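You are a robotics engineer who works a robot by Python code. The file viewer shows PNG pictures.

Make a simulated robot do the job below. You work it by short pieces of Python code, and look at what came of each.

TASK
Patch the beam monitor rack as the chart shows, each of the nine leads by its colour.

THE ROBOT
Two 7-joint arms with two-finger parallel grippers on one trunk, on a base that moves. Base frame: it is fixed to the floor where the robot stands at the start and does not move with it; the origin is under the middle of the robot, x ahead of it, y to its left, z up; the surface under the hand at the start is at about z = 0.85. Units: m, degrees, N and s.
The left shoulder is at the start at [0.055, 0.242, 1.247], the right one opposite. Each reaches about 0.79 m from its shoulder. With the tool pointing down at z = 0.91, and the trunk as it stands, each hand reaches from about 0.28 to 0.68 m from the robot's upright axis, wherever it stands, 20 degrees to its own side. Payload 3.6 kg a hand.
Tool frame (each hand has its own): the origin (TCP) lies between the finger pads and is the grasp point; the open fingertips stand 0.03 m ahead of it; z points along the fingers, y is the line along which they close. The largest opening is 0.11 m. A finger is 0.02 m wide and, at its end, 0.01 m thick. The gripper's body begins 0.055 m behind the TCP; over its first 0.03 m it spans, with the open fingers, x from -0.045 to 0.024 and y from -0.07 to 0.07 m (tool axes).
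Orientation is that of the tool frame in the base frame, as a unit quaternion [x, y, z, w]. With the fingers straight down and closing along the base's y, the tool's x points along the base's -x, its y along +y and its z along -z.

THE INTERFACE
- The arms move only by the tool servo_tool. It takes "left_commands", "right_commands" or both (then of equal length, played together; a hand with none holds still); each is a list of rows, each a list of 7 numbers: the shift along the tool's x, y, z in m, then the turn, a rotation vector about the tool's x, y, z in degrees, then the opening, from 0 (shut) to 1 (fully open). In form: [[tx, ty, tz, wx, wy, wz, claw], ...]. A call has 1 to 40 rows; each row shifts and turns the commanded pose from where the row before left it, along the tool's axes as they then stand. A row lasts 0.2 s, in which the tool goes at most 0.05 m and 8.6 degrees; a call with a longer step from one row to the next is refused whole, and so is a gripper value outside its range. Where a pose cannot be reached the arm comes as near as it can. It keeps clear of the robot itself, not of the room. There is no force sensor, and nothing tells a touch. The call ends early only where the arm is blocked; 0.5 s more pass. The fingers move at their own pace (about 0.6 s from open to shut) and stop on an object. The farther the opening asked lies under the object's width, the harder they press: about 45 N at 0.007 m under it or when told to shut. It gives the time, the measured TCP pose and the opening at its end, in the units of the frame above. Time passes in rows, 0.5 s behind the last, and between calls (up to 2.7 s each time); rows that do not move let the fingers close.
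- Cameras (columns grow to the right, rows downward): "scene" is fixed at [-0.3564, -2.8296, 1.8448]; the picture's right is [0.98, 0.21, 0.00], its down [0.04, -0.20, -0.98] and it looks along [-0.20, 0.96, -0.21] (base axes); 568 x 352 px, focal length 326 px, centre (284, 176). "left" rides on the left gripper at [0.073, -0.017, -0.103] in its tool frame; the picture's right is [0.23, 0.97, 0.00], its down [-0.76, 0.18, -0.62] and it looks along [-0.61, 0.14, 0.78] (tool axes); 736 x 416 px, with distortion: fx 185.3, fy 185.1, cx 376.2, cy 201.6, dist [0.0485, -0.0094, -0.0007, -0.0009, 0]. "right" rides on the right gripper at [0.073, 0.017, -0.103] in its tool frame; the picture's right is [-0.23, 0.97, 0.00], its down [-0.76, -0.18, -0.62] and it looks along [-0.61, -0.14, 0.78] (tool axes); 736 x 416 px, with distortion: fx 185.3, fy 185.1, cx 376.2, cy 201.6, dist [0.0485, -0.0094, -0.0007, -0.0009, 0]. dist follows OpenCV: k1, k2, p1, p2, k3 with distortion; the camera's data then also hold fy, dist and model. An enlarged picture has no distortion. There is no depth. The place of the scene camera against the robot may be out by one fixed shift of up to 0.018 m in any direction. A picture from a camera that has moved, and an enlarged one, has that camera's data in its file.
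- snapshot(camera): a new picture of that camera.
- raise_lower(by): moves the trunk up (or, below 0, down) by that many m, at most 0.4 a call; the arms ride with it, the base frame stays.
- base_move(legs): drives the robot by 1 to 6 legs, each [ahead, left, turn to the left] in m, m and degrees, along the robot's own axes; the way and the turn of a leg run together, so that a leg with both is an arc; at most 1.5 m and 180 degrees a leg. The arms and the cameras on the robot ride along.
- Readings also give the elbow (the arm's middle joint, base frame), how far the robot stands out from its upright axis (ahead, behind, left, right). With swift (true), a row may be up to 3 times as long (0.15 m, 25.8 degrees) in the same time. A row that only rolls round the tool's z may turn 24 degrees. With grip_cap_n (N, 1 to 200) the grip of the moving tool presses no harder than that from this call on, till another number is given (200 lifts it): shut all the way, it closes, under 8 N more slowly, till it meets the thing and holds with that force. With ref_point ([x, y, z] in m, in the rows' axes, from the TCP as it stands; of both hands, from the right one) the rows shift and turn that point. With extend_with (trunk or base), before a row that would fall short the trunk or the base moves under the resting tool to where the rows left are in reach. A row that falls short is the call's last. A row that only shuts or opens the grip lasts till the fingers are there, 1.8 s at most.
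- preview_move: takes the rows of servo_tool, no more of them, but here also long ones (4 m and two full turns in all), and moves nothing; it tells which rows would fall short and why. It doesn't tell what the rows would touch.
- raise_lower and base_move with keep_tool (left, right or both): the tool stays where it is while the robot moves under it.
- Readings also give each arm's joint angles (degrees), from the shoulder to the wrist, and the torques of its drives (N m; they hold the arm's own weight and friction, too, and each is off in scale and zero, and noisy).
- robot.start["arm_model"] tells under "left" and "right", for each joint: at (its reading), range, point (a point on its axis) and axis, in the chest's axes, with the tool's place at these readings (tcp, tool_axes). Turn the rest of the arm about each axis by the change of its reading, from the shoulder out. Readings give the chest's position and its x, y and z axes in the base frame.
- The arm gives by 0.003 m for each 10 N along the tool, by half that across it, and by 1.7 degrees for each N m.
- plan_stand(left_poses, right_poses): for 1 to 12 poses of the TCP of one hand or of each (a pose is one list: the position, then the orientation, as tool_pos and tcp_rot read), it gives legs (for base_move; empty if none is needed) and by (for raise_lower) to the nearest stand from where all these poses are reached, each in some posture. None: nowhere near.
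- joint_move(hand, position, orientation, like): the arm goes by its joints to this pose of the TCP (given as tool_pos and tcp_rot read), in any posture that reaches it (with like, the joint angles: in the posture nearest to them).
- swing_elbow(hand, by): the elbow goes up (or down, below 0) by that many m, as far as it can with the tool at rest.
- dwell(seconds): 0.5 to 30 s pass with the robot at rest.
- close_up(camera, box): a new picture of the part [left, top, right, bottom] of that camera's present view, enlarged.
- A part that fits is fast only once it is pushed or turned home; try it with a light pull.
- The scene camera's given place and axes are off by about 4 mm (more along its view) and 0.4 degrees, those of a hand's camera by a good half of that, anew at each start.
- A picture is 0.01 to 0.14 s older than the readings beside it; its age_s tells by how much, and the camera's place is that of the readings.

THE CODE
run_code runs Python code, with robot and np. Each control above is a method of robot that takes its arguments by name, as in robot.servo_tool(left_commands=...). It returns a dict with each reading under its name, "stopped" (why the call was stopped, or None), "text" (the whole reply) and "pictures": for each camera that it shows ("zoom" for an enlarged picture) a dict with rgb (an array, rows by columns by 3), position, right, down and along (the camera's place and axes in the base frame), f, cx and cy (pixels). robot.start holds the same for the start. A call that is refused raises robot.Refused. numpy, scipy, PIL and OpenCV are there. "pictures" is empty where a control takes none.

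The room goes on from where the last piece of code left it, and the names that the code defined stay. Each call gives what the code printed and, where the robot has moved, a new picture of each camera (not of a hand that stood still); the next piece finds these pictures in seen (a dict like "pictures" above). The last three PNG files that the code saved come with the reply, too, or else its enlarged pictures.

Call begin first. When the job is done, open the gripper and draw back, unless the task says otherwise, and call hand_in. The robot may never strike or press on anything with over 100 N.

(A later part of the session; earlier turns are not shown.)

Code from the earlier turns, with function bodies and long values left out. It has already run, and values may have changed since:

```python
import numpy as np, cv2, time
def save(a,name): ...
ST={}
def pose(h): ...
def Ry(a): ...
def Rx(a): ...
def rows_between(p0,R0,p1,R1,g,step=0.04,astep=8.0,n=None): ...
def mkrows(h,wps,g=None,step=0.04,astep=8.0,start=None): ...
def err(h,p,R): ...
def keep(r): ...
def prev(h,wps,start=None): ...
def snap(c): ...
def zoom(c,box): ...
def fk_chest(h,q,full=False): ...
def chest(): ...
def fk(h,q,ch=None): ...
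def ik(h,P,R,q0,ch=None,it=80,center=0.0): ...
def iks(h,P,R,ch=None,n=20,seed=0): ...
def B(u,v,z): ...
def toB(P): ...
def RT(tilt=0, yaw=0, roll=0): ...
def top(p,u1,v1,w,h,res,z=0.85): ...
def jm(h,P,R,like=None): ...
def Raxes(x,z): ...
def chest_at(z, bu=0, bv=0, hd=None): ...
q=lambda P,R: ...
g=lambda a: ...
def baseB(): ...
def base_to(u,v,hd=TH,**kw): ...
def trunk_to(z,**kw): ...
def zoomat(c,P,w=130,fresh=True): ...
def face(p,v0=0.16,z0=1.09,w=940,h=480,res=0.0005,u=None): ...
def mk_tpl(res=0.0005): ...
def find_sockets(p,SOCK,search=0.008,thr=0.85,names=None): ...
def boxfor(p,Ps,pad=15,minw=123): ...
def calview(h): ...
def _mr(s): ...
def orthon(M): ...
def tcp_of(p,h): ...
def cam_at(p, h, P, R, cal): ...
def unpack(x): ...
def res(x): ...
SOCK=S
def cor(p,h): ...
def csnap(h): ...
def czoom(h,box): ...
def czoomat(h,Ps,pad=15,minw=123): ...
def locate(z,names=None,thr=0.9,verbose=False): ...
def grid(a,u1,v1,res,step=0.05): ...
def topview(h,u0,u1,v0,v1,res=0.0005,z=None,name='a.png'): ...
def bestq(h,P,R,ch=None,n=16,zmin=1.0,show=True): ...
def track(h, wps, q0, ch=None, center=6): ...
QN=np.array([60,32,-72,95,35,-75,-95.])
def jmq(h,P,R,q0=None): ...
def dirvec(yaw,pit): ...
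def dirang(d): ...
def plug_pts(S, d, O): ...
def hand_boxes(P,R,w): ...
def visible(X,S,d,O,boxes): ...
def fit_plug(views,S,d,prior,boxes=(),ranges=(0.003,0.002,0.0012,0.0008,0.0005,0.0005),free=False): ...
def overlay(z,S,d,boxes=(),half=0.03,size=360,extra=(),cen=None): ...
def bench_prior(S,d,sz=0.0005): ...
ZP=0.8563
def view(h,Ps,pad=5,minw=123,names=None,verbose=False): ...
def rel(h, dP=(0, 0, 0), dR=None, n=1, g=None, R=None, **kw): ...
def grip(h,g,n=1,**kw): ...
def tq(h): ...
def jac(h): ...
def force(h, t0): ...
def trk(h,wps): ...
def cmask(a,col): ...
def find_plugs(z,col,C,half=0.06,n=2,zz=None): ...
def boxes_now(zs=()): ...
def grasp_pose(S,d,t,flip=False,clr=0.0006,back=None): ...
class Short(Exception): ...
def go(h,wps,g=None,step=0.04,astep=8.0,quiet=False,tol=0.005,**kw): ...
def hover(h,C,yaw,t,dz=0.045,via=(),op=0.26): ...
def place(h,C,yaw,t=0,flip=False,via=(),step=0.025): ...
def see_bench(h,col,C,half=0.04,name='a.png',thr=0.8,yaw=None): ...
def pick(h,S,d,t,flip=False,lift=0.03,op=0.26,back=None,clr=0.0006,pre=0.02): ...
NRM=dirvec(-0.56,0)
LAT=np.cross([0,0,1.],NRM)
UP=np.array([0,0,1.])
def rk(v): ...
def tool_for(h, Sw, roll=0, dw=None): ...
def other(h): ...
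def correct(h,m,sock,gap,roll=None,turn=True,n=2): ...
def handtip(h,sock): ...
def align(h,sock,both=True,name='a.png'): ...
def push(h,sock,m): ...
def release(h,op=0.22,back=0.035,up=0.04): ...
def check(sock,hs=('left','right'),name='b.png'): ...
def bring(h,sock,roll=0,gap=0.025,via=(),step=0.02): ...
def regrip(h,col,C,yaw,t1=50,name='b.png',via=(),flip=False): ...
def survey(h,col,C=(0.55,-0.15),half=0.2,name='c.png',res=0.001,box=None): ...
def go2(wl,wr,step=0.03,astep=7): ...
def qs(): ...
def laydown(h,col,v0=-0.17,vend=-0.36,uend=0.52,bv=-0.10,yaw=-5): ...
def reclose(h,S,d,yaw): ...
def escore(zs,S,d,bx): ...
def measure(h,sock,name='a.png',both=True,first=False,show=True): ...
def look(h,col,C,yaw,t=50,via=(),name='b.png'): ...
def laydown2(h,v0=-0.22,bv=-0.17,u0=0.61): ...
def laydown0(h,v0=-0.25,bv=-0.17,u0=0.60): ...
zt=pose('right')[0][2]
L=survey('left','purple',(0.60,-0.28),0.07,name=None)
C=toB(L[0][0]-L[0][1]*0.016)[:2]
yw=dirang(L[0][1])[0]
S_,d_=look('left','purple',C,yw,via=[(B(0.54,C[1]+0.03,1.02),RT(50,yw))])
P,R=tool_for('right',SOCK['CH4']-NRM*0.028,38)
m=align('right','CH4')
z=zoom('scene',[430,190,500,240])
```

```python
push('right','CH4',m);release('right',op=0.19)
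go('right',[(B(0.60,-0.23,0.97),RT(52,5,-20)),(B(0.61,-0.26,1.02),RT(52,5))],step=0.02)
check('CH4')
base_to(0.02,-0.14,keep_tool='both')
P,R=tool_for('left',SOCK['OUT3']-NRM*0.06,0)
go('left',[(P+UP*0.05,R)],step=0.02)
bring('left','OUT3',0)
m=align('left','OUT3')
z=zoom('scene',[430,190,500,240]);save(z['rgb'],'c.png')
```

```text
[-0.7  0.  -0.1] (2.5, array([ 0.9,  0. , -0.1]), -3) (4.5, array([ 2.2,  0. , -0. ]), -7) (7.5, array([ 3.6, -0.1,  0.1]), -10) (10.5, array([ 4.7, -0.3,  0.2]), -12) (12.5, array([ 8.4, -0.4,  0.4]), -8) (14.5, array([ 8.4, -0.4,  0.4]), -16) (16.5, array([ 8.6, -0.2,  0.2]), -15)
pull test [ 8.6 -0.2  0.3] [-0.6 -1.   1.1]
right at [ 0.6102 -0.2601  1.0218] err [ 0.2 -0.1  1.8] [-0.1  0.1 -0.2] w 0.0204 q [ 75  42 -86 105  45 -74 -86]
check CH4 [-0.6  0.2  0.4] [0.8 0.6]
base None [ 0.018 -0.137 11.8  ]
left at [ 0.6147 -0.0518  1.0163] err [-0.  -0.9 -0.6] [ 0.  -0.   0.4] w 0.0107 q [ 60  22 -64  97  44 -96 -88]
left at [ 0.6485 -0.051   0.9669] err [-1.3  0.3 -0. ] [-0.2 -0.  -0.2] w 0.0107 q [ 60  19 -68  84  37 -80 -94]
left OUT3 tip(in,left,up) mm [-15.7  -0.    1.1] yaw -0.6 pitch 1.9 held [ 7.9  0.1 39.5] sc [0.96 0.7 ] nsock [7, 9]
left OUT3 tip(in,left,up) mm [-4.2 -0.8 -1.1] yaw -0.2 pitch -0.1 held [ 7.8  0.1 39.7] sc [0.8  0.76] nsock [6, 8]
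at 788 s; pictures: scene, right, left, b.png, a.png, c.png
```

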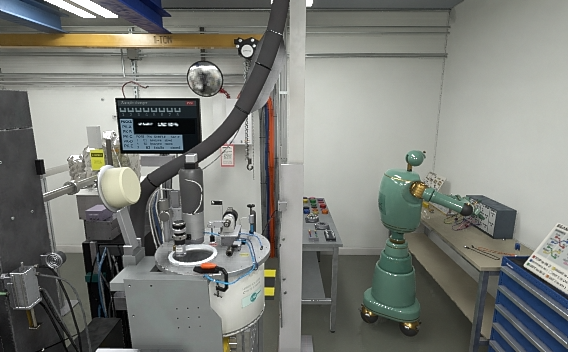

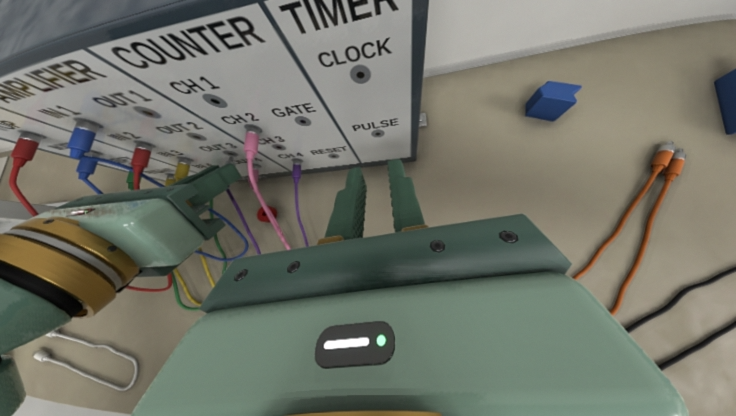

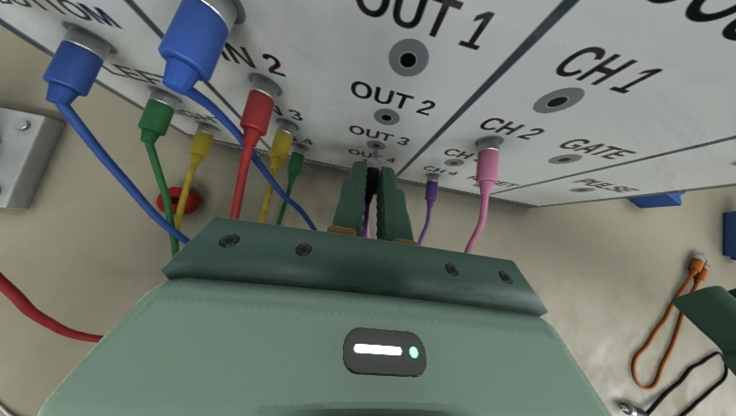

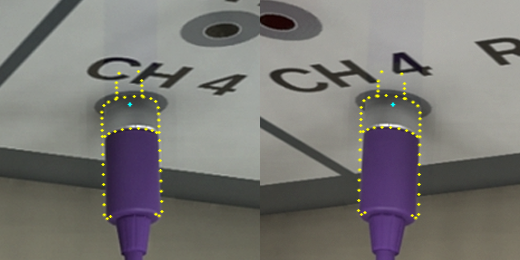

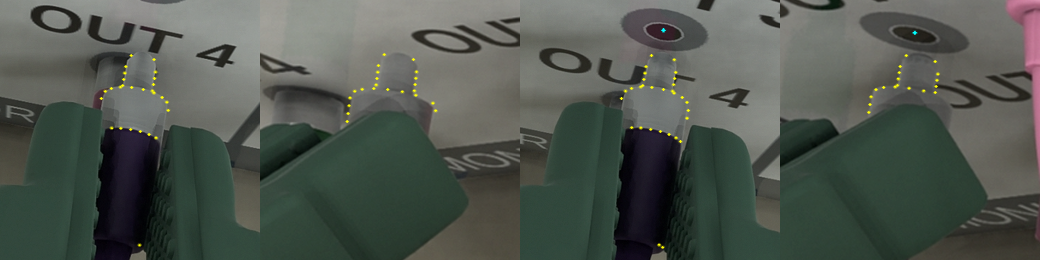

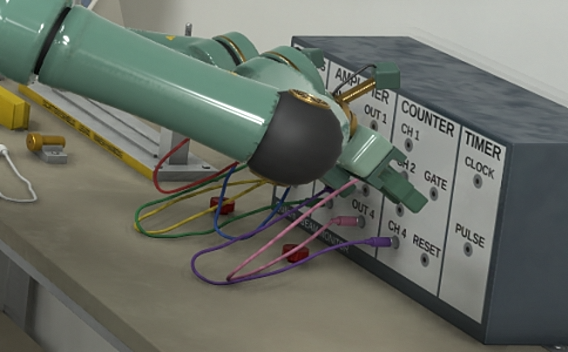

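```python
push('left','OUT3',m);release('left',op=0.2);check('OUT3')
go2((B(0.54,-0.03,1.12),RT(50,0)),(B(0.52,-0.30,1.08),RT(45,0)))
base_to(0.04,-0.38)
go('right',[(B(0.47,-0.52,1.04),RT(35,0))],g=0.0)
c,a=topview('right',0.38,0.74,-0.72,-0.36,0.0006,z=0.854,name='a.png')
```

```text
[-0.8  0.8  1. ] (2.5, array([1.3, 0. , 0.4]), -3) (5.5, array([ 2.5, -0. ,  0.3]), -7) (8.5, array([4.4, 0. , 0.3]), -10) (10.5, array([ 5.3, -0. ,  0.2]), -13) (12.5, array([ 8.7, -0. ,  0.1]), -13) (14.5, array([ 8.9, -0. ,  0.1]), -14) (16.5, array([ 8.9, -0. ,  0.1]), -21)
pull test [ 9.  -0.1  0. ] [-0.2 -0.2  3.8]
check OUT3 [-0.5 -0.3  0. ] [-2.  -2.1]
base None [ 0.04 -0.38 11.4 ]
right at [ 0.4709 -0.5207  1.0427] err [ 0.9 -0.7  2.7] [0.1 0.3 0. ] w 0.0 q [  79   42  -86  133   79 -113  -54]
at 802 s; pictures: scene, right, left, b.png, a.png
```

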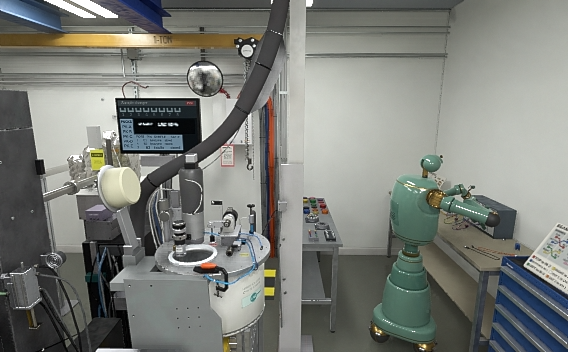

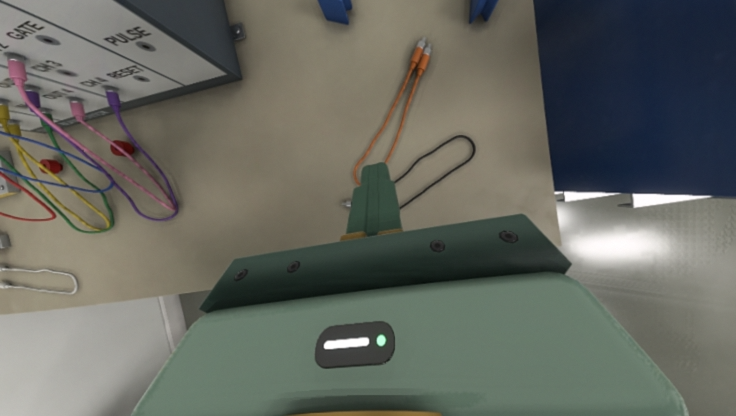

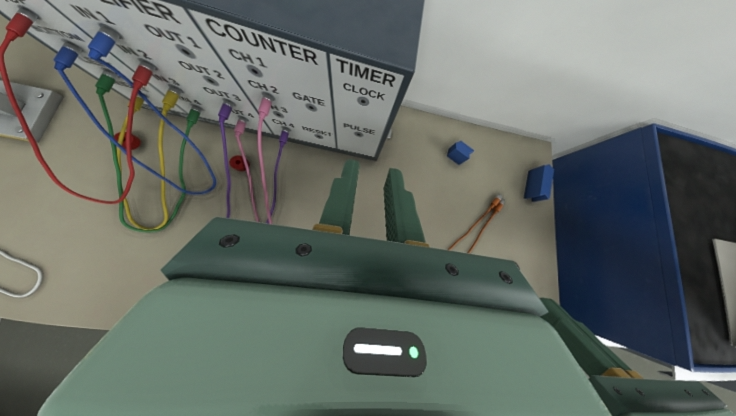

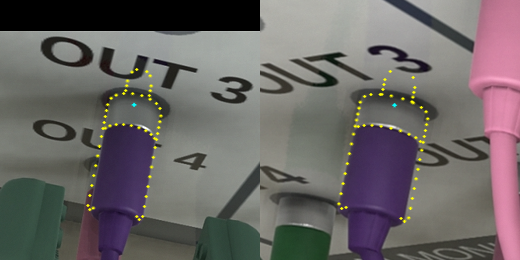

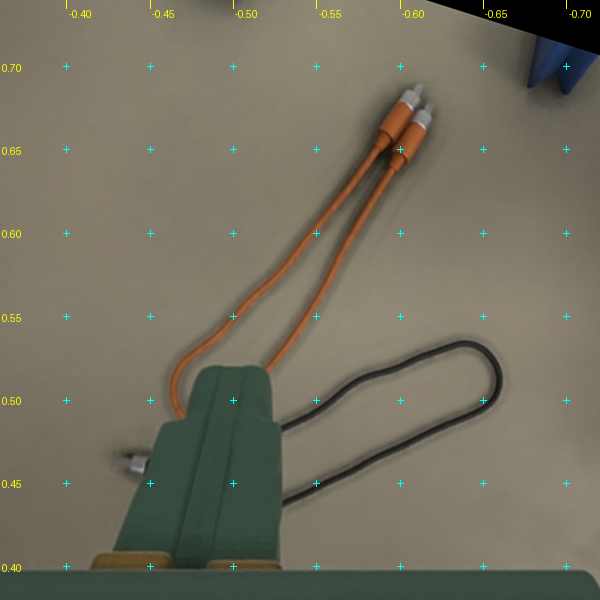

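```python
d=dirvec(-36,0)
def corner_pose(C,yaw,clr=0.0006):
    d=dirvec(yaw,0);return grasp_pose(B(C[0],C[1],ZP)+d*0.017,d,50,clr=clr)
P,R=corner_pose((0.545,-0.522),-36);P2,_=corner_pose((0.61,-0.566),-36)
go('right',[(P+[0,0,0.03],R)],step=0.03);go('right',[(P,R)],step=0.012);go('right',[(P2,R)],step=0.012)
for g in(0.1,0.2,0.3,0.4,0.5): grip('right',g)
grip('right',0.4)
go('right',[(P2+[0,0,0.04],R),(B(0.50,-0.52,1.02),RT(40,-10))],step=0.02)
L=survey('right','orange',(0.62,-0.57),0.12,box=(0.42,0.74,-0.72,-0.40),res=0.0007,name='a.png')
```

```text
right at [ 0.5289 -0.5108  0.9046] err [-2.7  1.5 -2.2] [-0.1 -0.1  0.1] w 0.0 q [  64   20  -96   98   62 -130  -16]
right at [ 0.5341 -0.5133  0.8773] err [ 2.5 -1.   0.5] [-0.2 -0.3  0.3] w 0.0 q [  63   19  -98   93   56 -124  -18]
right at [ 0.5947 -0.5571  0.8769] err [-1.9 -0.8  0.1] [ 0.2 -0.  -0.2] w 0.0 q [  68   21  -99   84   51 -106  -31]
right at [ 0.4984 -0.5203  1.0197] err [-1.6 -0.3 -0.3] [ 0.1  0.  -0.2] w 0.0437 q [  80   37  -92  126   73 -116  -43]
orange [(array([ 0.678, -0.582]), -42, 1.36), (array([ 0.555, -0.686]), -78, 1.3)]
at 813 s; pictures: scene, right, a.png
```

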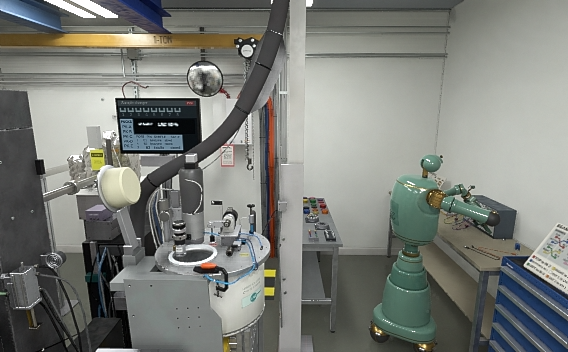

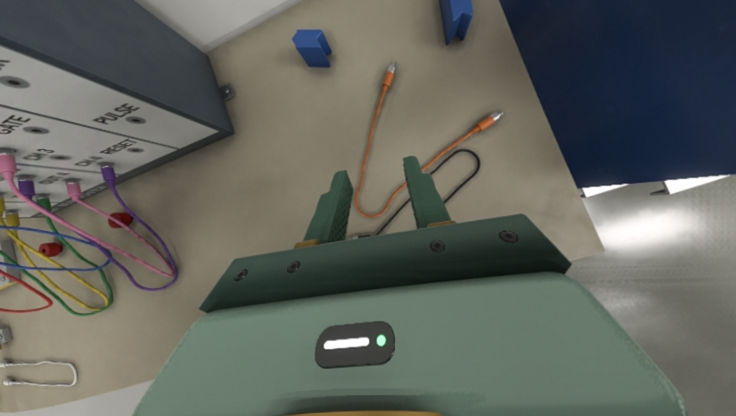

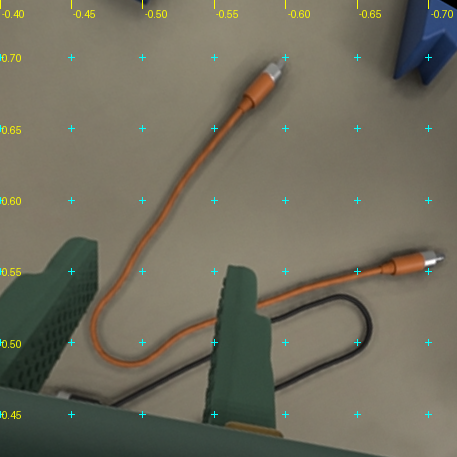

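```python
d=dirvec(-78,0);P,R=grasp_pose(B(0.555,-0.686,ZP)+d*0.016,d,50)
for bv in(-0.38,-0.25):
  for zc in (1.26,1.34):
    ch=chest_at(zc,0.03,bv);q0,e=ik('right',B(0.52,bv-0.25,1.0),RT(50,-20),QN,ch)
    print(bv,zc,track('right',[(P+[0,0,0.05],R),(P,R),(B(0.58,-0.70,0.92),RT(50,-20))],q0,ch))
```

```text
-0.38 1.26 (10, 79, np.float64(0.0001), [array([  41.,   15.,  -40.,   81.,   47., -154.,  -17.]), array([  43.,   17.,  -50.,   73.,   45., -140.,  -17.]), array([ 53.,  52., -75., 103.,  32., -79., -70.])])
-0.38 1.34 (32, 67, np.float64(0.0), [array([  41.,   12.,  -48.,   62.,   33., -127.,  -26.]), array([  43.,    9.,  -56.,   47.,   30., -112.,  -27.]), array([ 46.,  44., -77.,  86.,  20., -67., -69.])])
-0.25 1.26 (22, 55, np.float64(0.0001), [array([  44.,   36.,  -47.,   84.,   51., -133.,  -29.]), array([  44.,   34.,  -53.,   76.,   45., -122.,  -30.]), array([ 48.,  65., -69.,  95.,  30., -55., -85.])])
-0.25 1.34 (35, 44, np.float64(0.0002), [array([  41.,   29.,  -52.,   65.,   36., -112.,  -36.]), array([ 43.,  25., -57.,  51.,  31., -99., -37.]), array([ 45.,  55., -75.,  78.,  17., -44., -80.])])
at 813 s; pictures: none, as the robot has not moved
```

```python
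go2((B(0.54,-0.22,1.16),RT(50,0)),(B(0.52,-0.64,1.02),RT(50,-20)))
base_to(0.03,-0.30);trunk_to(1.33)
S_,d_=look('right','orange',(0.555,-0.686),-78,via=[(B(0.55,-0.65,0.98),RT(50,-60))],name='a.png')
pick('right',S_,d_,50,lift=0.025)
go('right',[(B(0.54,-0.70,0.915),RT(50,-20))],step=0.015,astep=6)
base_to(0.03,-0.52,keep_tool='right');trunk_to(1.28,keep_tool='right')
go('left',[(B(0.56,-0.42,1.08),RT(50,-25))])
L=survey('left','orange',(0.66,-0.57),0.08,name='c.png');qs()
```

```text
base None [ 0.029 -0.3   11.9  ]
trunk None [0.1087, -0.2849, 1.3296]
orange shoulder [ 0.5581 -0.6992  0.8561] yaw -78.5 score 1.33 [56] rms 0.80 nsock 0
pick right err [ 0.3  0.2 -0.6] force [-0.7 -0.3  1.6] width 0.0105
right at [ 0.5394 -0.6995  0.9148] err [-0.6  0.5 -0.2] [-0.1 -0.4  0.3] w 0.0105 q [ 52  58 -90  93  16 -59 -62]
base None [ 0.033 -0.518 11.7  ]
trunk None [0.162, -0.4981, 1.2838]
left at [ 0.5596 -0.4201  1.0801] err [-0.4 -0.1  0.1] [ 0.2 -0.2  0.1] w 0.0223 q [  70   42  -76  116   54  -74 -104]
orange [(array([ 0.69, -0.59]), -12, 1.36)]
{'left': (array([ 0.56, -0.42,  1.08]), array([  70,   42,  -76,  116,   54,  -74, -104]), array([ 0.31, -0.1 ,  1.18])), 'right': (array([ 0.54 , -0.701,  0.915]), array([  52,   33,  -83,  102,   33, -102,  -52]), array([ 0.28, -0.91,  1.09]))}
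at 833 s; pictures: scene, right, left, a.png, c.png
```

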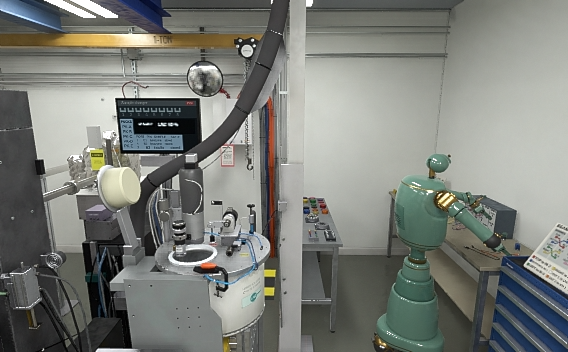

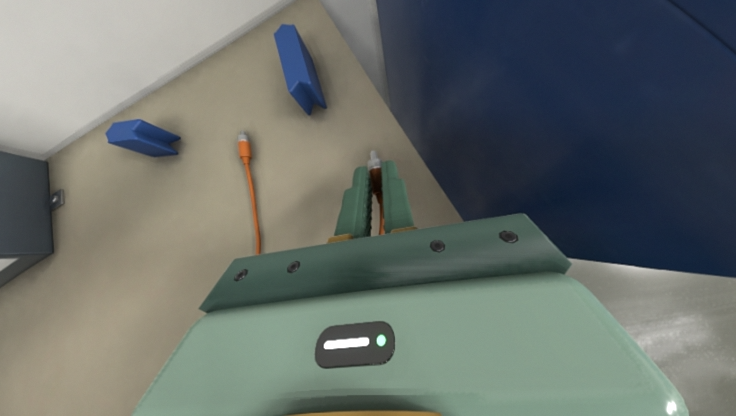

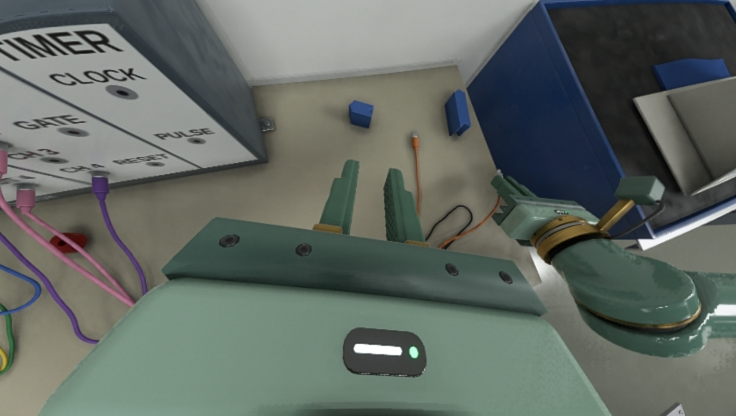

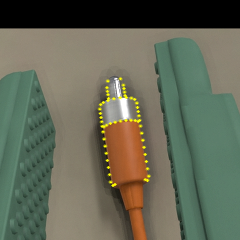

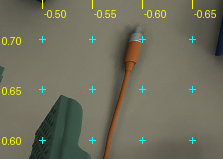

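```python
go('right',[(B(0.56,-0.725,0.925),RT(50,3))],step=0.012)
L=survey('left','orange',(0.69,-0.59),0.06,name=None)
C=toB(L[0][0]-L[0][1]*0.016)[:2];yw=dirang(L[0][1])[0]
assert C[1]>-0.61 and -50<yw<5
S_,d_=look('left','orange',C,yw,via=[(B(0.63,-0.53,1.0),RT(50,yw))])
pick('left',S_,d_,50,lift=0.03)
go('left',[(B(0.62,-0.52,0.96),RT(50,-5))],step=0.02)
go2((B(0.56,-0.46,1.05),RT(50,0)),(B(0.55,-0.69,1.05),RT(50,0)),step=0.02)
go2((B(0.55,-0.43,1.20),RT(50,0)),(B(0.55,-0.67,1.20),RT(50,0)),step=0.02)
z=zoom('scene',[460,190,550,280]);save(z['rgb'],'c.png')
```

```text
right at [ 0.5594 -0.7256  0.9244] err [-0.6 -0.6 -0.6] [0.3 0.2 0.3] w 0.0105 q [ 60  46 -91 105  24 -66 -76]
orange [(array([ 0.684, -0.619]), -6, 1.31)]
Traceback (most recent call last):
  File "code106", line 4, in <module>
    assert C[1]>-0.61 and -50<yw<5
           ^^^^^^^^^^^^^^^^^^^^^^^
AssertionError
at 835 s; pictures: scene, right, 1551_zoom.png
```

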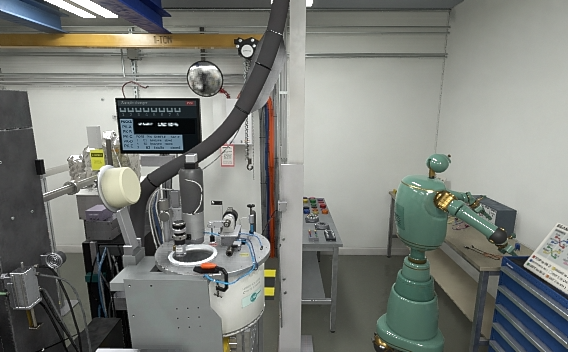

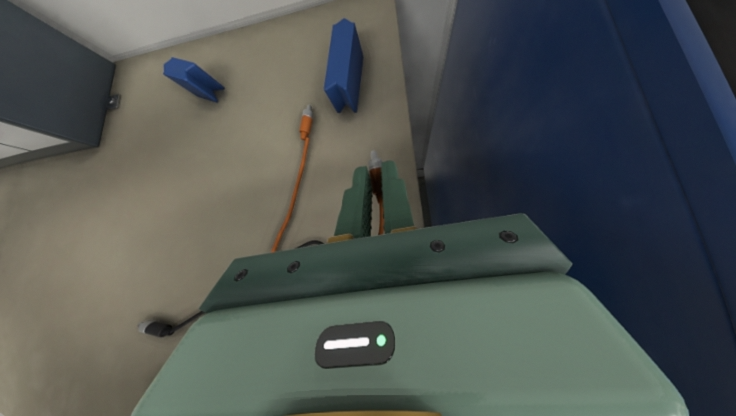

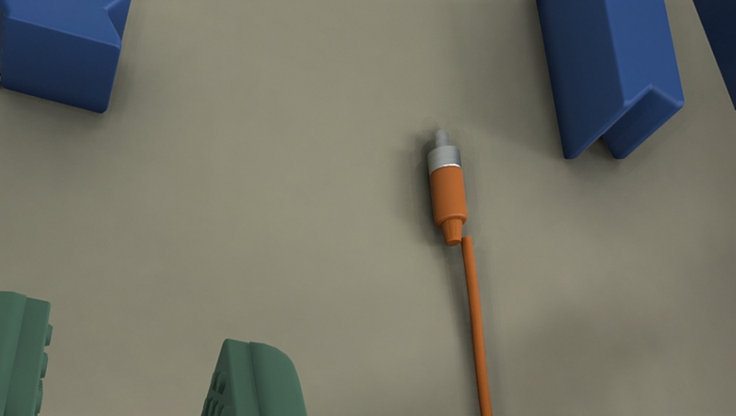

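```python
go('left',[(B(0.50,-0.32,1.14),RT(50,0))])
go('right',[(B(0.55,-0.66,0.96),RT(50,0)),(B(0.54,-0.58,1.06),RT(50,0)),(B(0.55,-0.58,1.15),RT(50,0))],step=0.015)
trunk_to(1.49)
z=zoom('scene',[460,170,560,280]);save(z['rgb'],'b.png')
laydown2('right',v0=-0.25,bv=-0.2)
go('left',[(B(0.50,-0.10,1.12),RT(50,0))])
L=survey('left','orange',(0.55,-0.28),0.15)
```

```text
left at [ 0.5014 -0.3194  1.1401] err [1.4 0.6 0.1] [-0.4  0.2 -0.4] w 0.0223 q [  75   54  -72  136   68 -106  -70]
right at [ 0.5495 -0.5788  1.1498] err [-0.5  1.2 -0.2] [ 0.  -0.2 -0.1] w 0.0105 q [  76   22  -72  114   70 -123  -61]
trunk None [0.1387, -0.5031, 1.4888]
base None [ 0.017 -0.206 11.4  ]
trunk None [0.066, -0.197, 1.4174]
trunk None [0.0879, -0.1941, 1.2771]
left at [ 0.5011 -0.0995  1.1195] err [ 1.1  0.5 -0.5] [ 0.   0.1 -0.1] w 0.0223 q [  73   33  -75  127   69 -122  -58]
orange [(array([ 0.564, -0.34 ]), -12, 0.99)]
at 863 s; pictures: scene, right, left, b.png, a.png, c.png
```

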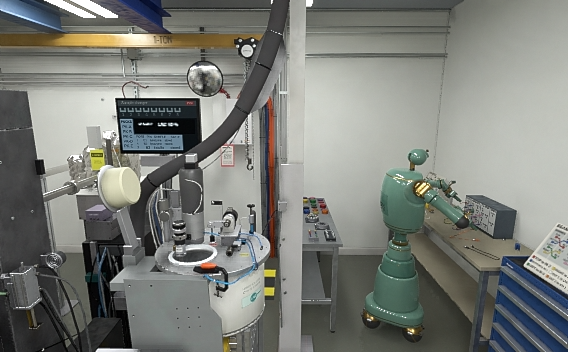

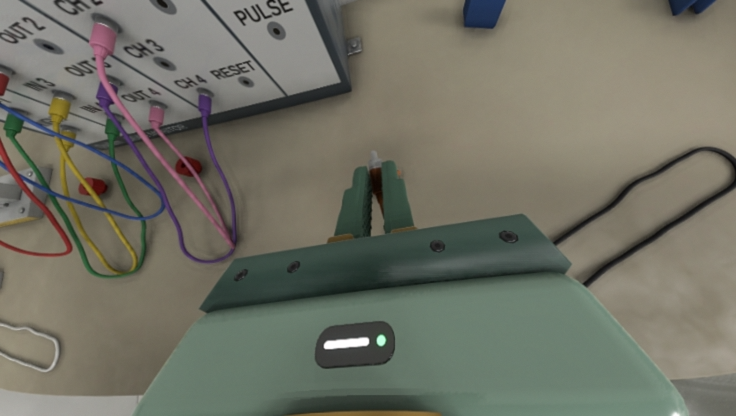

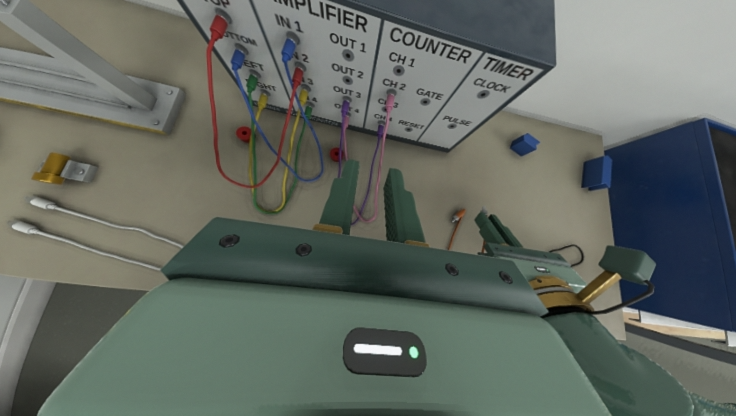

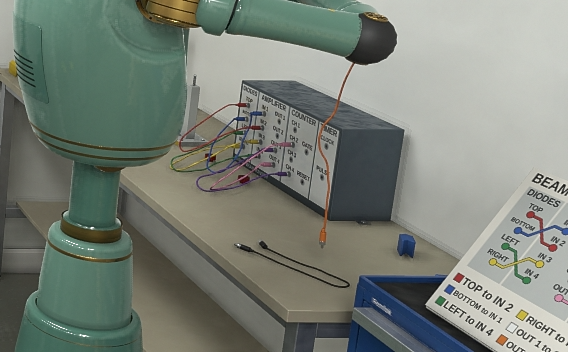

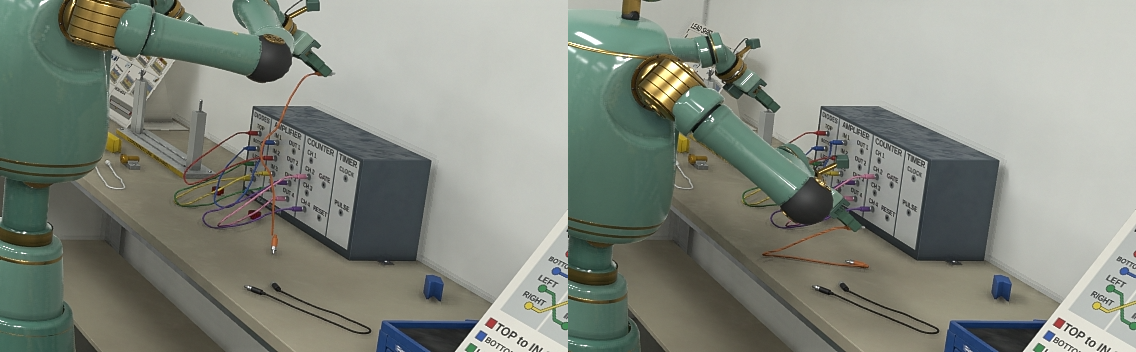

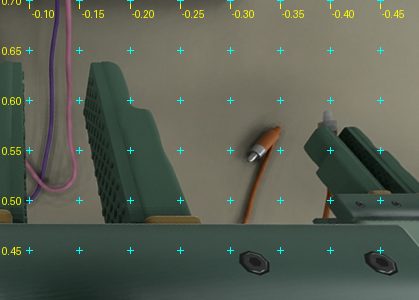

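```python
go('right',[(B(0.55,-0.30,1.12),RT(50,0))],step=0.015)
trunk_to(1.42)
go('right',[(B(0.64,-0.26,1.315),RT(50,0))],step=0.01)
robot.dwell(seconds=4)
box=[425,165,525,265];z0=zoom('scene',box)
go('right',[(B(0.64,-0.26,1.295),RT(50,0)),(B(0.58,-0.26,1.265),RT(50,0)),(B(0.54,-0.26,1.22),RT(50,0))],step=0.01)
z1=zoom('scene',box);save(np.hstack([z0['rgb'],z1['rgb']]),'a.png')
```

```text
right at [ 0.5508 -0.2996  1.1208] err [0.8 0.4 0.8] [ 0.1 -0.1  0. ] w 0.0105 q [  67   26  -65  115   62 -117  -72]
trunk None [0.0668, -0.1954, 1.4194]
right at [ 0.6393 -0.2606  1.315 ] err [-0.7 -0.6  0. ] [ 0.1 -0.2  0. ] w 0.0105 q [ 79  14 -69  84  61 -99 -89]
right at [ 0.5395 -0.2597  1.2195] err [-0.5  0.3 -0.5] [-0.1  0.3 -0. ] w 0.0105 q [  66   21  -75  107   55 -110  -70]
at 879 s; pictures: scene, right, left, a.png
```

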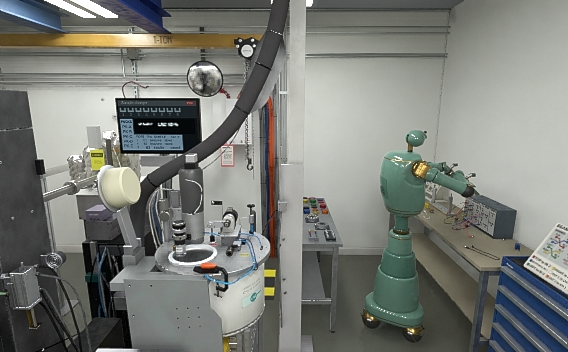

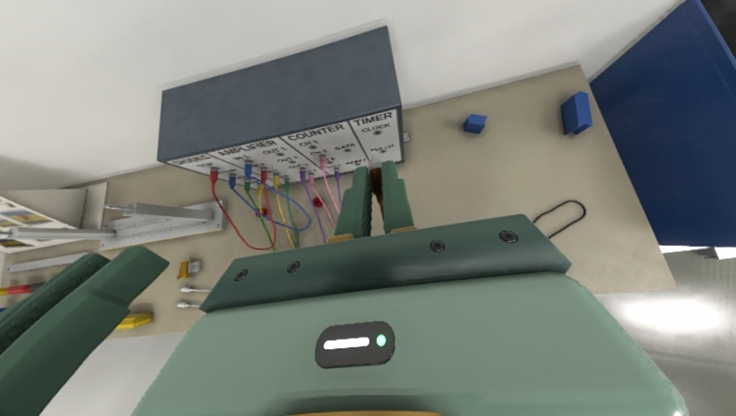

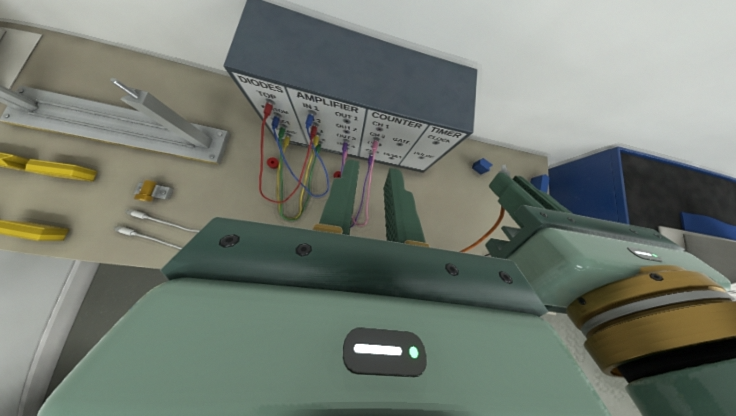

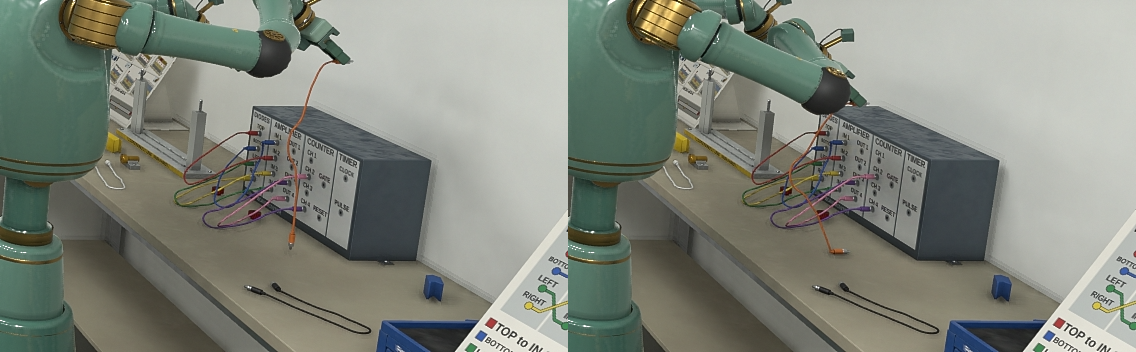

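```python
go('right',[(B(0.52,-0.27,1.14),RT(50,0))],step=0.015)
trunk_to(1.28)
go('right',[(B(0.52,-0.33,0.95),RT(50,0)),(B(0.54,-0.42,0.915),RT(50,-3))],step=0.012)
robot.dwell(seconds=1)
go('left',[(B(0.50,-0.12,1.10),RT(50,0))])
L=survey('left','orange',(0.56,-0.28),0.13)
```

```text
right at [ 0.5205 -0.2705  1.1411] err [ 0.5 -0.5  1.1] [ 0.1 -0.1 -0.1] w 0.0105 q [  59   24  -82  106   42 -101  -68]
trunk None [0.0857, -0.1923, 1.282]
right at [ 0.5392 -0.4181  0.9141] err [-0.8  1.9 -0.9] [ 0.1  0.3 -0. ] w 0.0105 q [ 49  44 -78 105  24 -74 -77]
left at [ 0.5015 -0.1177  1.1004] err [1.5 2.3 0.4] [0.5 0.1 0.4] w 0.0223 q [  76   30  -83  124   66 -119  -54]
orange [(array([ 0.558, -0.246]), 12, 1.23)]
at 888 s; pictures: scene, right, left, c.png
```

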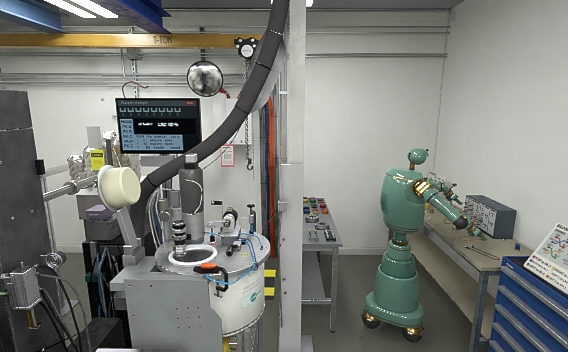

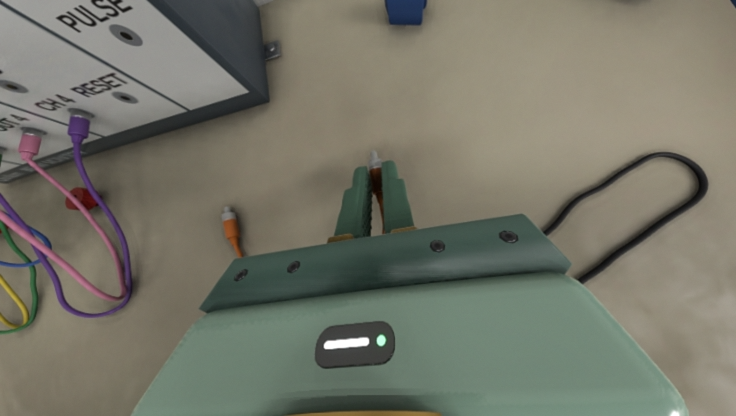

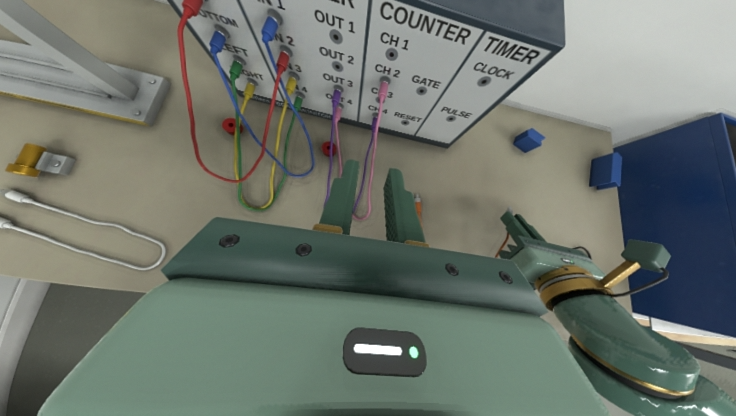

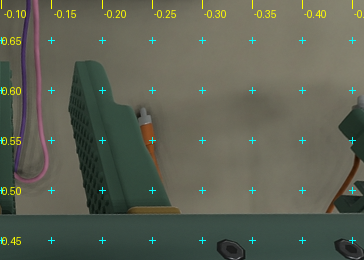

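```python
go('right',[(B(0.54,-0.445,0.915),RT(50,6))],step=0.008)
base_to(0.02,-0.25,keep_tool='right')
go('left',[(B(0.50,-0.20,1.04),RT(50,0))])
L=survey('left','orange',(0.56,-0.25),0.06,name=None)
C=toB(L[0][0]-L[0][1]*0.016)[:2];yw=dirang(L[0][1])[0]
assert C[1]>-0.275 and -50<yw<20
S_,d_=look('left','orange',C,yw)
pick('left',S_,d_,50,lift=0.03)
go2((B(0.54,-0.22,1.02),RT(50,0)),(B(0.54,-0.45,1.02),RT(50,0)),step=0.02)
go2((B(0.54,-0.19,1.19),RT(50,0)),(B(0.54,-0.42,1.19),RT(50,0)))
base_to(0.02,-0.12)
P,R=tool_for('left',SOCK['OUT2']-NRM*0.06,0)
go2((P+UP*0.03,R),(B(0.61,-0.26,1.05),RT(52,5)),step=0.02)
bring('left','OUT2',0)
m=align('left','OUT2')
z=zoom('scene',[430,190,500,240]);save(z['rgb'],'c.png')
```

```text
right at [ 0.5408 -0.4448  0.9145] err [ 0.8  0.2 -0.5] [-0.  -0.1 -0. ] w 0.0105 q [ 51  51 -81 105  21 -58 -87]
base None [ 0.02  -0.252 12.1  ]
left at [ 0.4992 -0.2023  1.0385] err [-0.8 -2.3 -1.5] [0.  0.2 0. ] w 0.0223 q [  71   23  -89  116   55 -115  -52]
orange []
Traceback (most recent call last):
  File "code110", line 5, in <module>
    C=toB(L[0][0]-L[0][1]*0.016)[:2];yw=dirang(L[0][1])[0]
          ~^^^
IndexError: list index out of range
at 892 s; pictures: scene, right, left, 1590_zoom.png
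```

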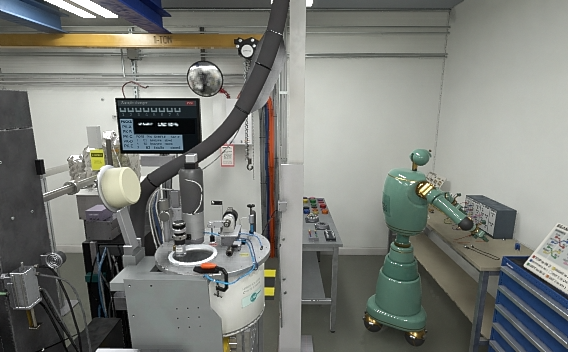

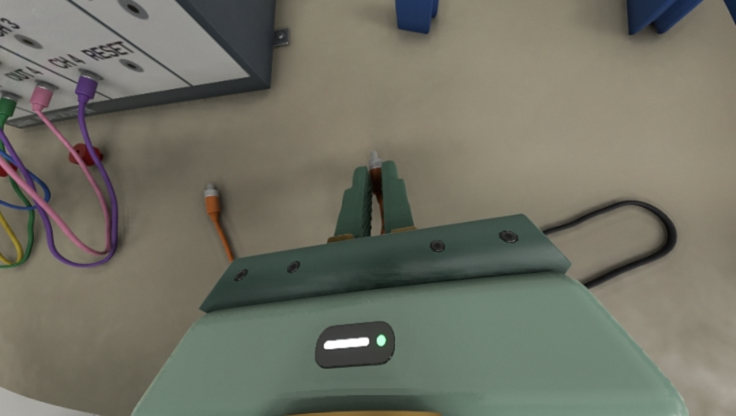

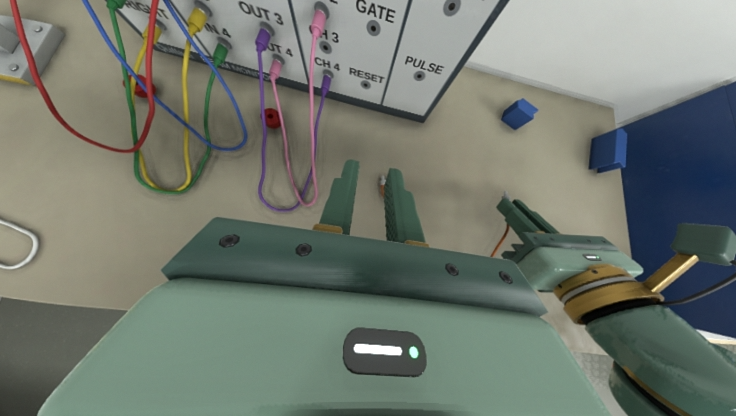

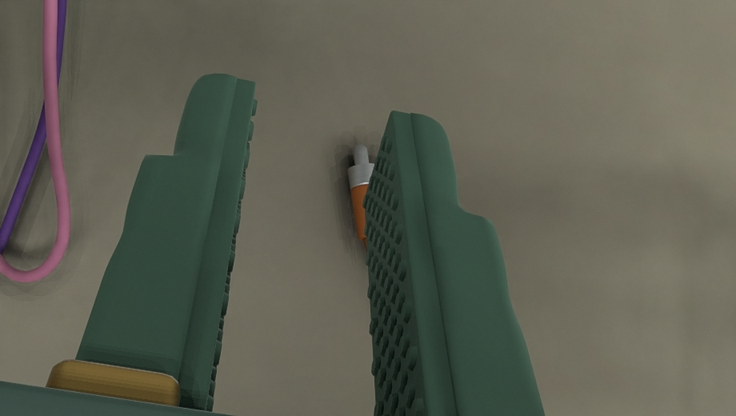

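```python
L=survey('right','orange',(0.56,-0.25),0.06,name=None)
C=toB(L[0][0]-L[0][1]*0.016)[:2];yw=dirang(L[0][1])[0]
assert C[1]>-0.275 and -50<yw<25
S_,d_=look('left','orange',C,yw)
pick('left',S_,d_,50,lift=0.03)
go2((B(0.54,-0.22,1.02),RT(50,0)),(B(0.54,-0.45,1.02),RT(50,0)),step=0.02)
go2((B(0.54,-0.19,1.19),RT(50,0)),(B(0.54,-0.42,1.19),RT(50,0)))
base_to(0.02,-0.12)
P,R=tool_for('left',SOCK['OUT2']-NRM*0.06,0)
go2((P+UP*0.03,R),(B(0.61,-0.26,1.05),RT(52,5)),step=0.02)
bring('left','OUT2',0)
m=align('left','OUT2')
z=zoom('scene',[430,190,500,240]);save(z['rgb'],'c.png')
```

```text
orange [(array([ 0.561, -0.24 ]), 24, 1.19), (array([ 0.503, -0.27 ]), -150, 0.86)]
orange shoulder [ 0.5732 -0.2384  0.8561] yaw 16.3 score 1.35 [56] rms 0.67 nsock 1
pick left err [-0.6  0.1  0.8] force [ 1.7 -0.9 -0.9] width 0.0105
base None [ 0.02  -0.116 11.7  ]
left at [ 0.6491 -0.0516  1.0072] err [-0.7 -0.4  0.1] [-0.3  0.1 -0. ] w 0.0105 q [ 74  18 -88  81  46 -77 -81]
left OUT2 tip(in,left,up) mm [-15.4  -0.7  -1.6] yaw -0.5 pitch 0.4 held [ 6.9 -0.1 40.2] sc [0.9  0.69] nsock [6, 8]
left OUT2 tip(in,left,up) mm [-3.9  0.4 -0.4] yaw 0.1 pitch 0.6 held [ 7.  -0.1 40.4] sc [0.9  0.73] nsock [6, 7]
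at 906 s; pictures: scene, right, left, b.png, a.png, c.png
```

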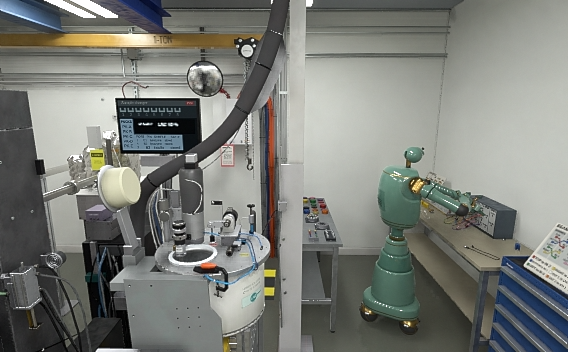

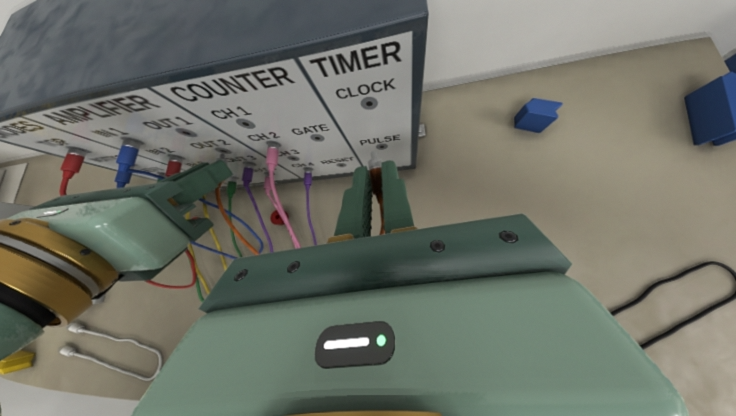

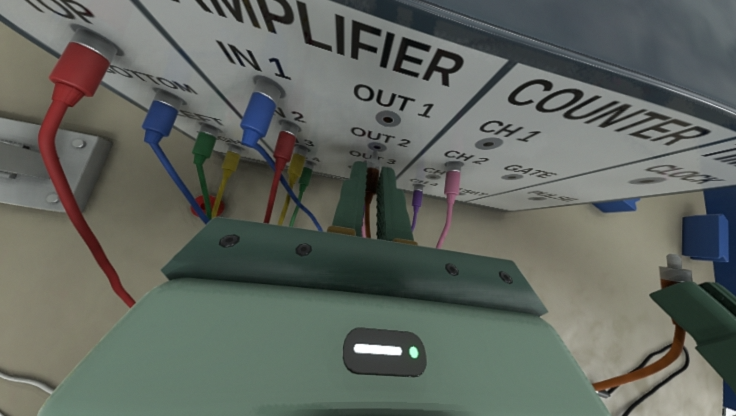

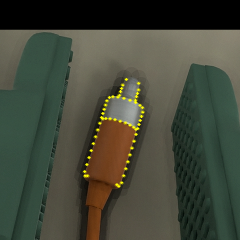

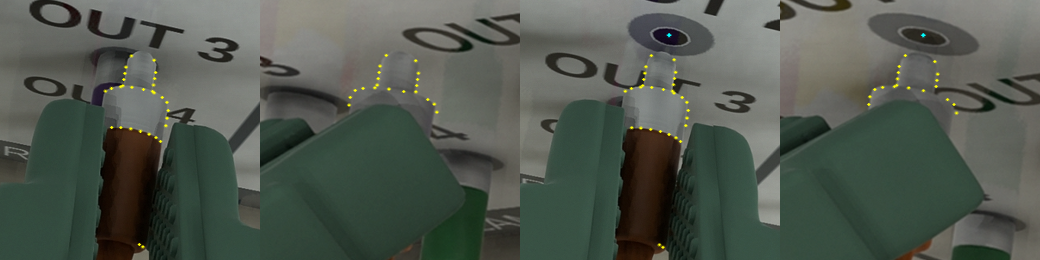

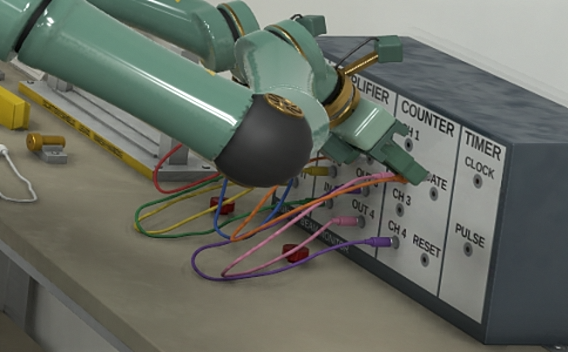

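```python
push('left','OUT2',m);release('left',op=0.2)
check('OUT2')
go('left',[(B(0.59,-0.04,1.09),RT(50,0)),(B(0.60,0.05,1.10),RT(52,-8))],step=0.025)
base_to(0.02,-0.09,keep_tool='both')
bring('right','CH1',20)
m=align('right','CH1')
```

```text
[-1.7  0.3 -0. ] (2.5, array([ 1.5, -0.2,  0.3]), -4) (5.5, array([ 3.5, -0.3,  0.1]), -5) (8.5, array([ 4.8, -0.3,  0.1]), -10) (10.5, array([ 7.7, -0.2,  0.2]), -8) (12.5, array([ 8.9, -0.2, -0. ]), -12) (14.5, array([ 9. , -0.3, -0.1]), -14) (16.5, array([ 9.1, -0.3, -0.1]), -15)
pull test [ 9.  -0.2  0.1] [ 5.2 -0.5  1. ]
check OUT2 [-0.3 -0.3 -0.2] [-0.3 -1.1]
left at [0.5995 0.05   1.1018] err [-0.5 -0.   1.8] [ 0.2  0.1 -0.1] w 0.0224 q [ 78  44 -82 110  54 -78 -91]
base None [ 0.023 -0.092 12.1  ]
right at [ 0.6481 -0.1296  1.047 ] err [-0.7 -0.   1.4] [-0.2 -0.1  0.4] w 0.0105 q [ 65  19 -69  86  42 -72 -83]
right CH1 tip(in,left,up) mm [-17.1   0.    1.5] yaw 1.0 pitch 0.0 held [ 6.9  0.5 38. ] sc [0.78 0.95] nsock [6, 4]
right CH1 tip(in,left,up) mm [-4.2 -0.2 -1.6] yaw 0.1 pitch 0.4 held [ 6.9  0.4 38. ] sc [0.85 0.83] nsock [4, 3]
at 922 s; pictures: scene, right, left, b.png, a.png
```

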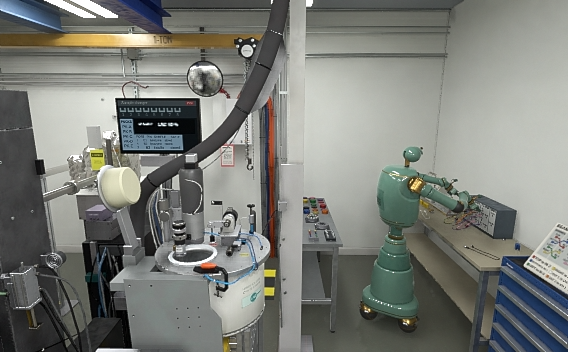

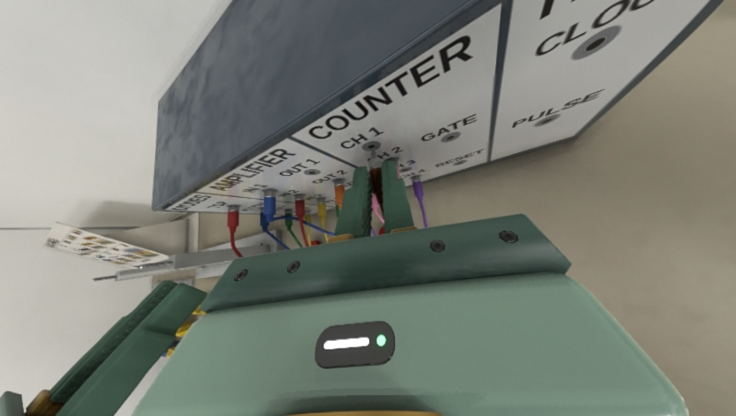

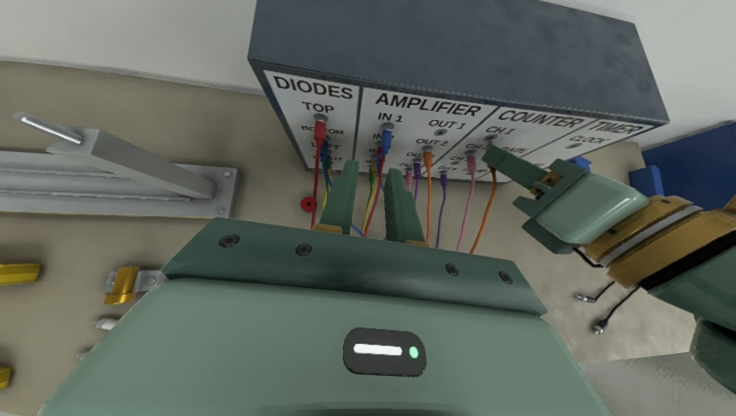

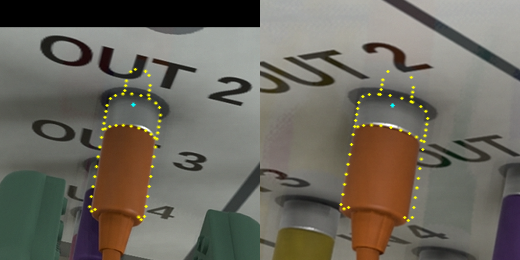

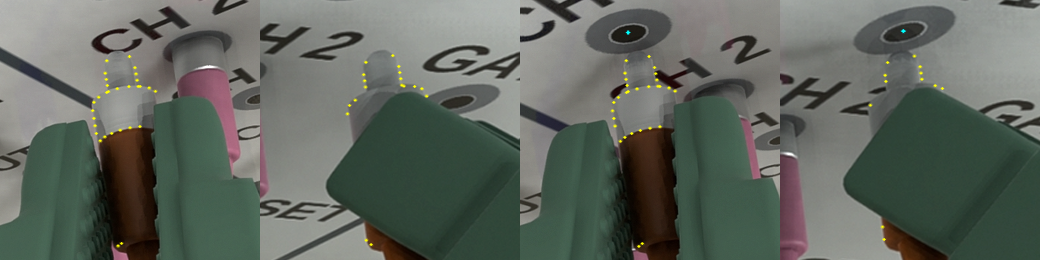

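```python
push('right','CH1',m);release('right');check('CH1')
go2((B(0.50,0.18,1.14),RT(50,10)),(B(0.50,-0.30,1.14),RT(50,0)))
base_to(0.0,0.0);trunk_to(1.33)
go('left',[(B(0.42,0.33,1.05),RT(45,30))])
L=survey('left','white',(0.44,0.37),0.07,box=(0.34,0.56,0.12,0.48),name='a.png')
d=dirvec(80,0);P,R=grasp_pose(B(0.42,0.378,ZP)+d*0.016,d,50)
trk('left',[(P+[0,0,0.05],R),(P,R),(P+[0,0,0.15],R)])
```

```text
[-0.8 -0.2  0.2] (2.5, array([ 0.8, -0.2,  0.2]), -4) (4.5, array([ 2.4, -0.1,  0.2]), -6) (7.5, array([ 3.7, -0. ,  0.1]), -9) (10.5, array([ 6.7, -0.1,  0.1]), -12) (12.5, array([ 8.8, -0.1,  0.1]), -10) (14.5, array([ 8.8, -0.1,  0.1]), -15) (16.5, array([ 8.9, -0. , -0.1]), -19)
pull test [ 8.8 -0.1  0.1] [-2.1 -1.2  0.8]
check CH1 [-0.2 -0.1 -0.3] [-1.8 -0.2]
base None [-0.002  0.    11.5  ]
trunk None [0.0173, 0.0041, 1.3278]
left at [0.4186 0.3315 1.0494] err [-1.4  1.5 -0.6] [0.1 0.1 0.2] w 0.0224 q [  52   65  -77  131   52 -109  -46]
white []
left margin 2 min|q6| 115 err 0.0016 [  65.   48.  -89.  109.  107. -162.   31.]
at 937 s; pictures: scene, right, left, b.png, a.png
```

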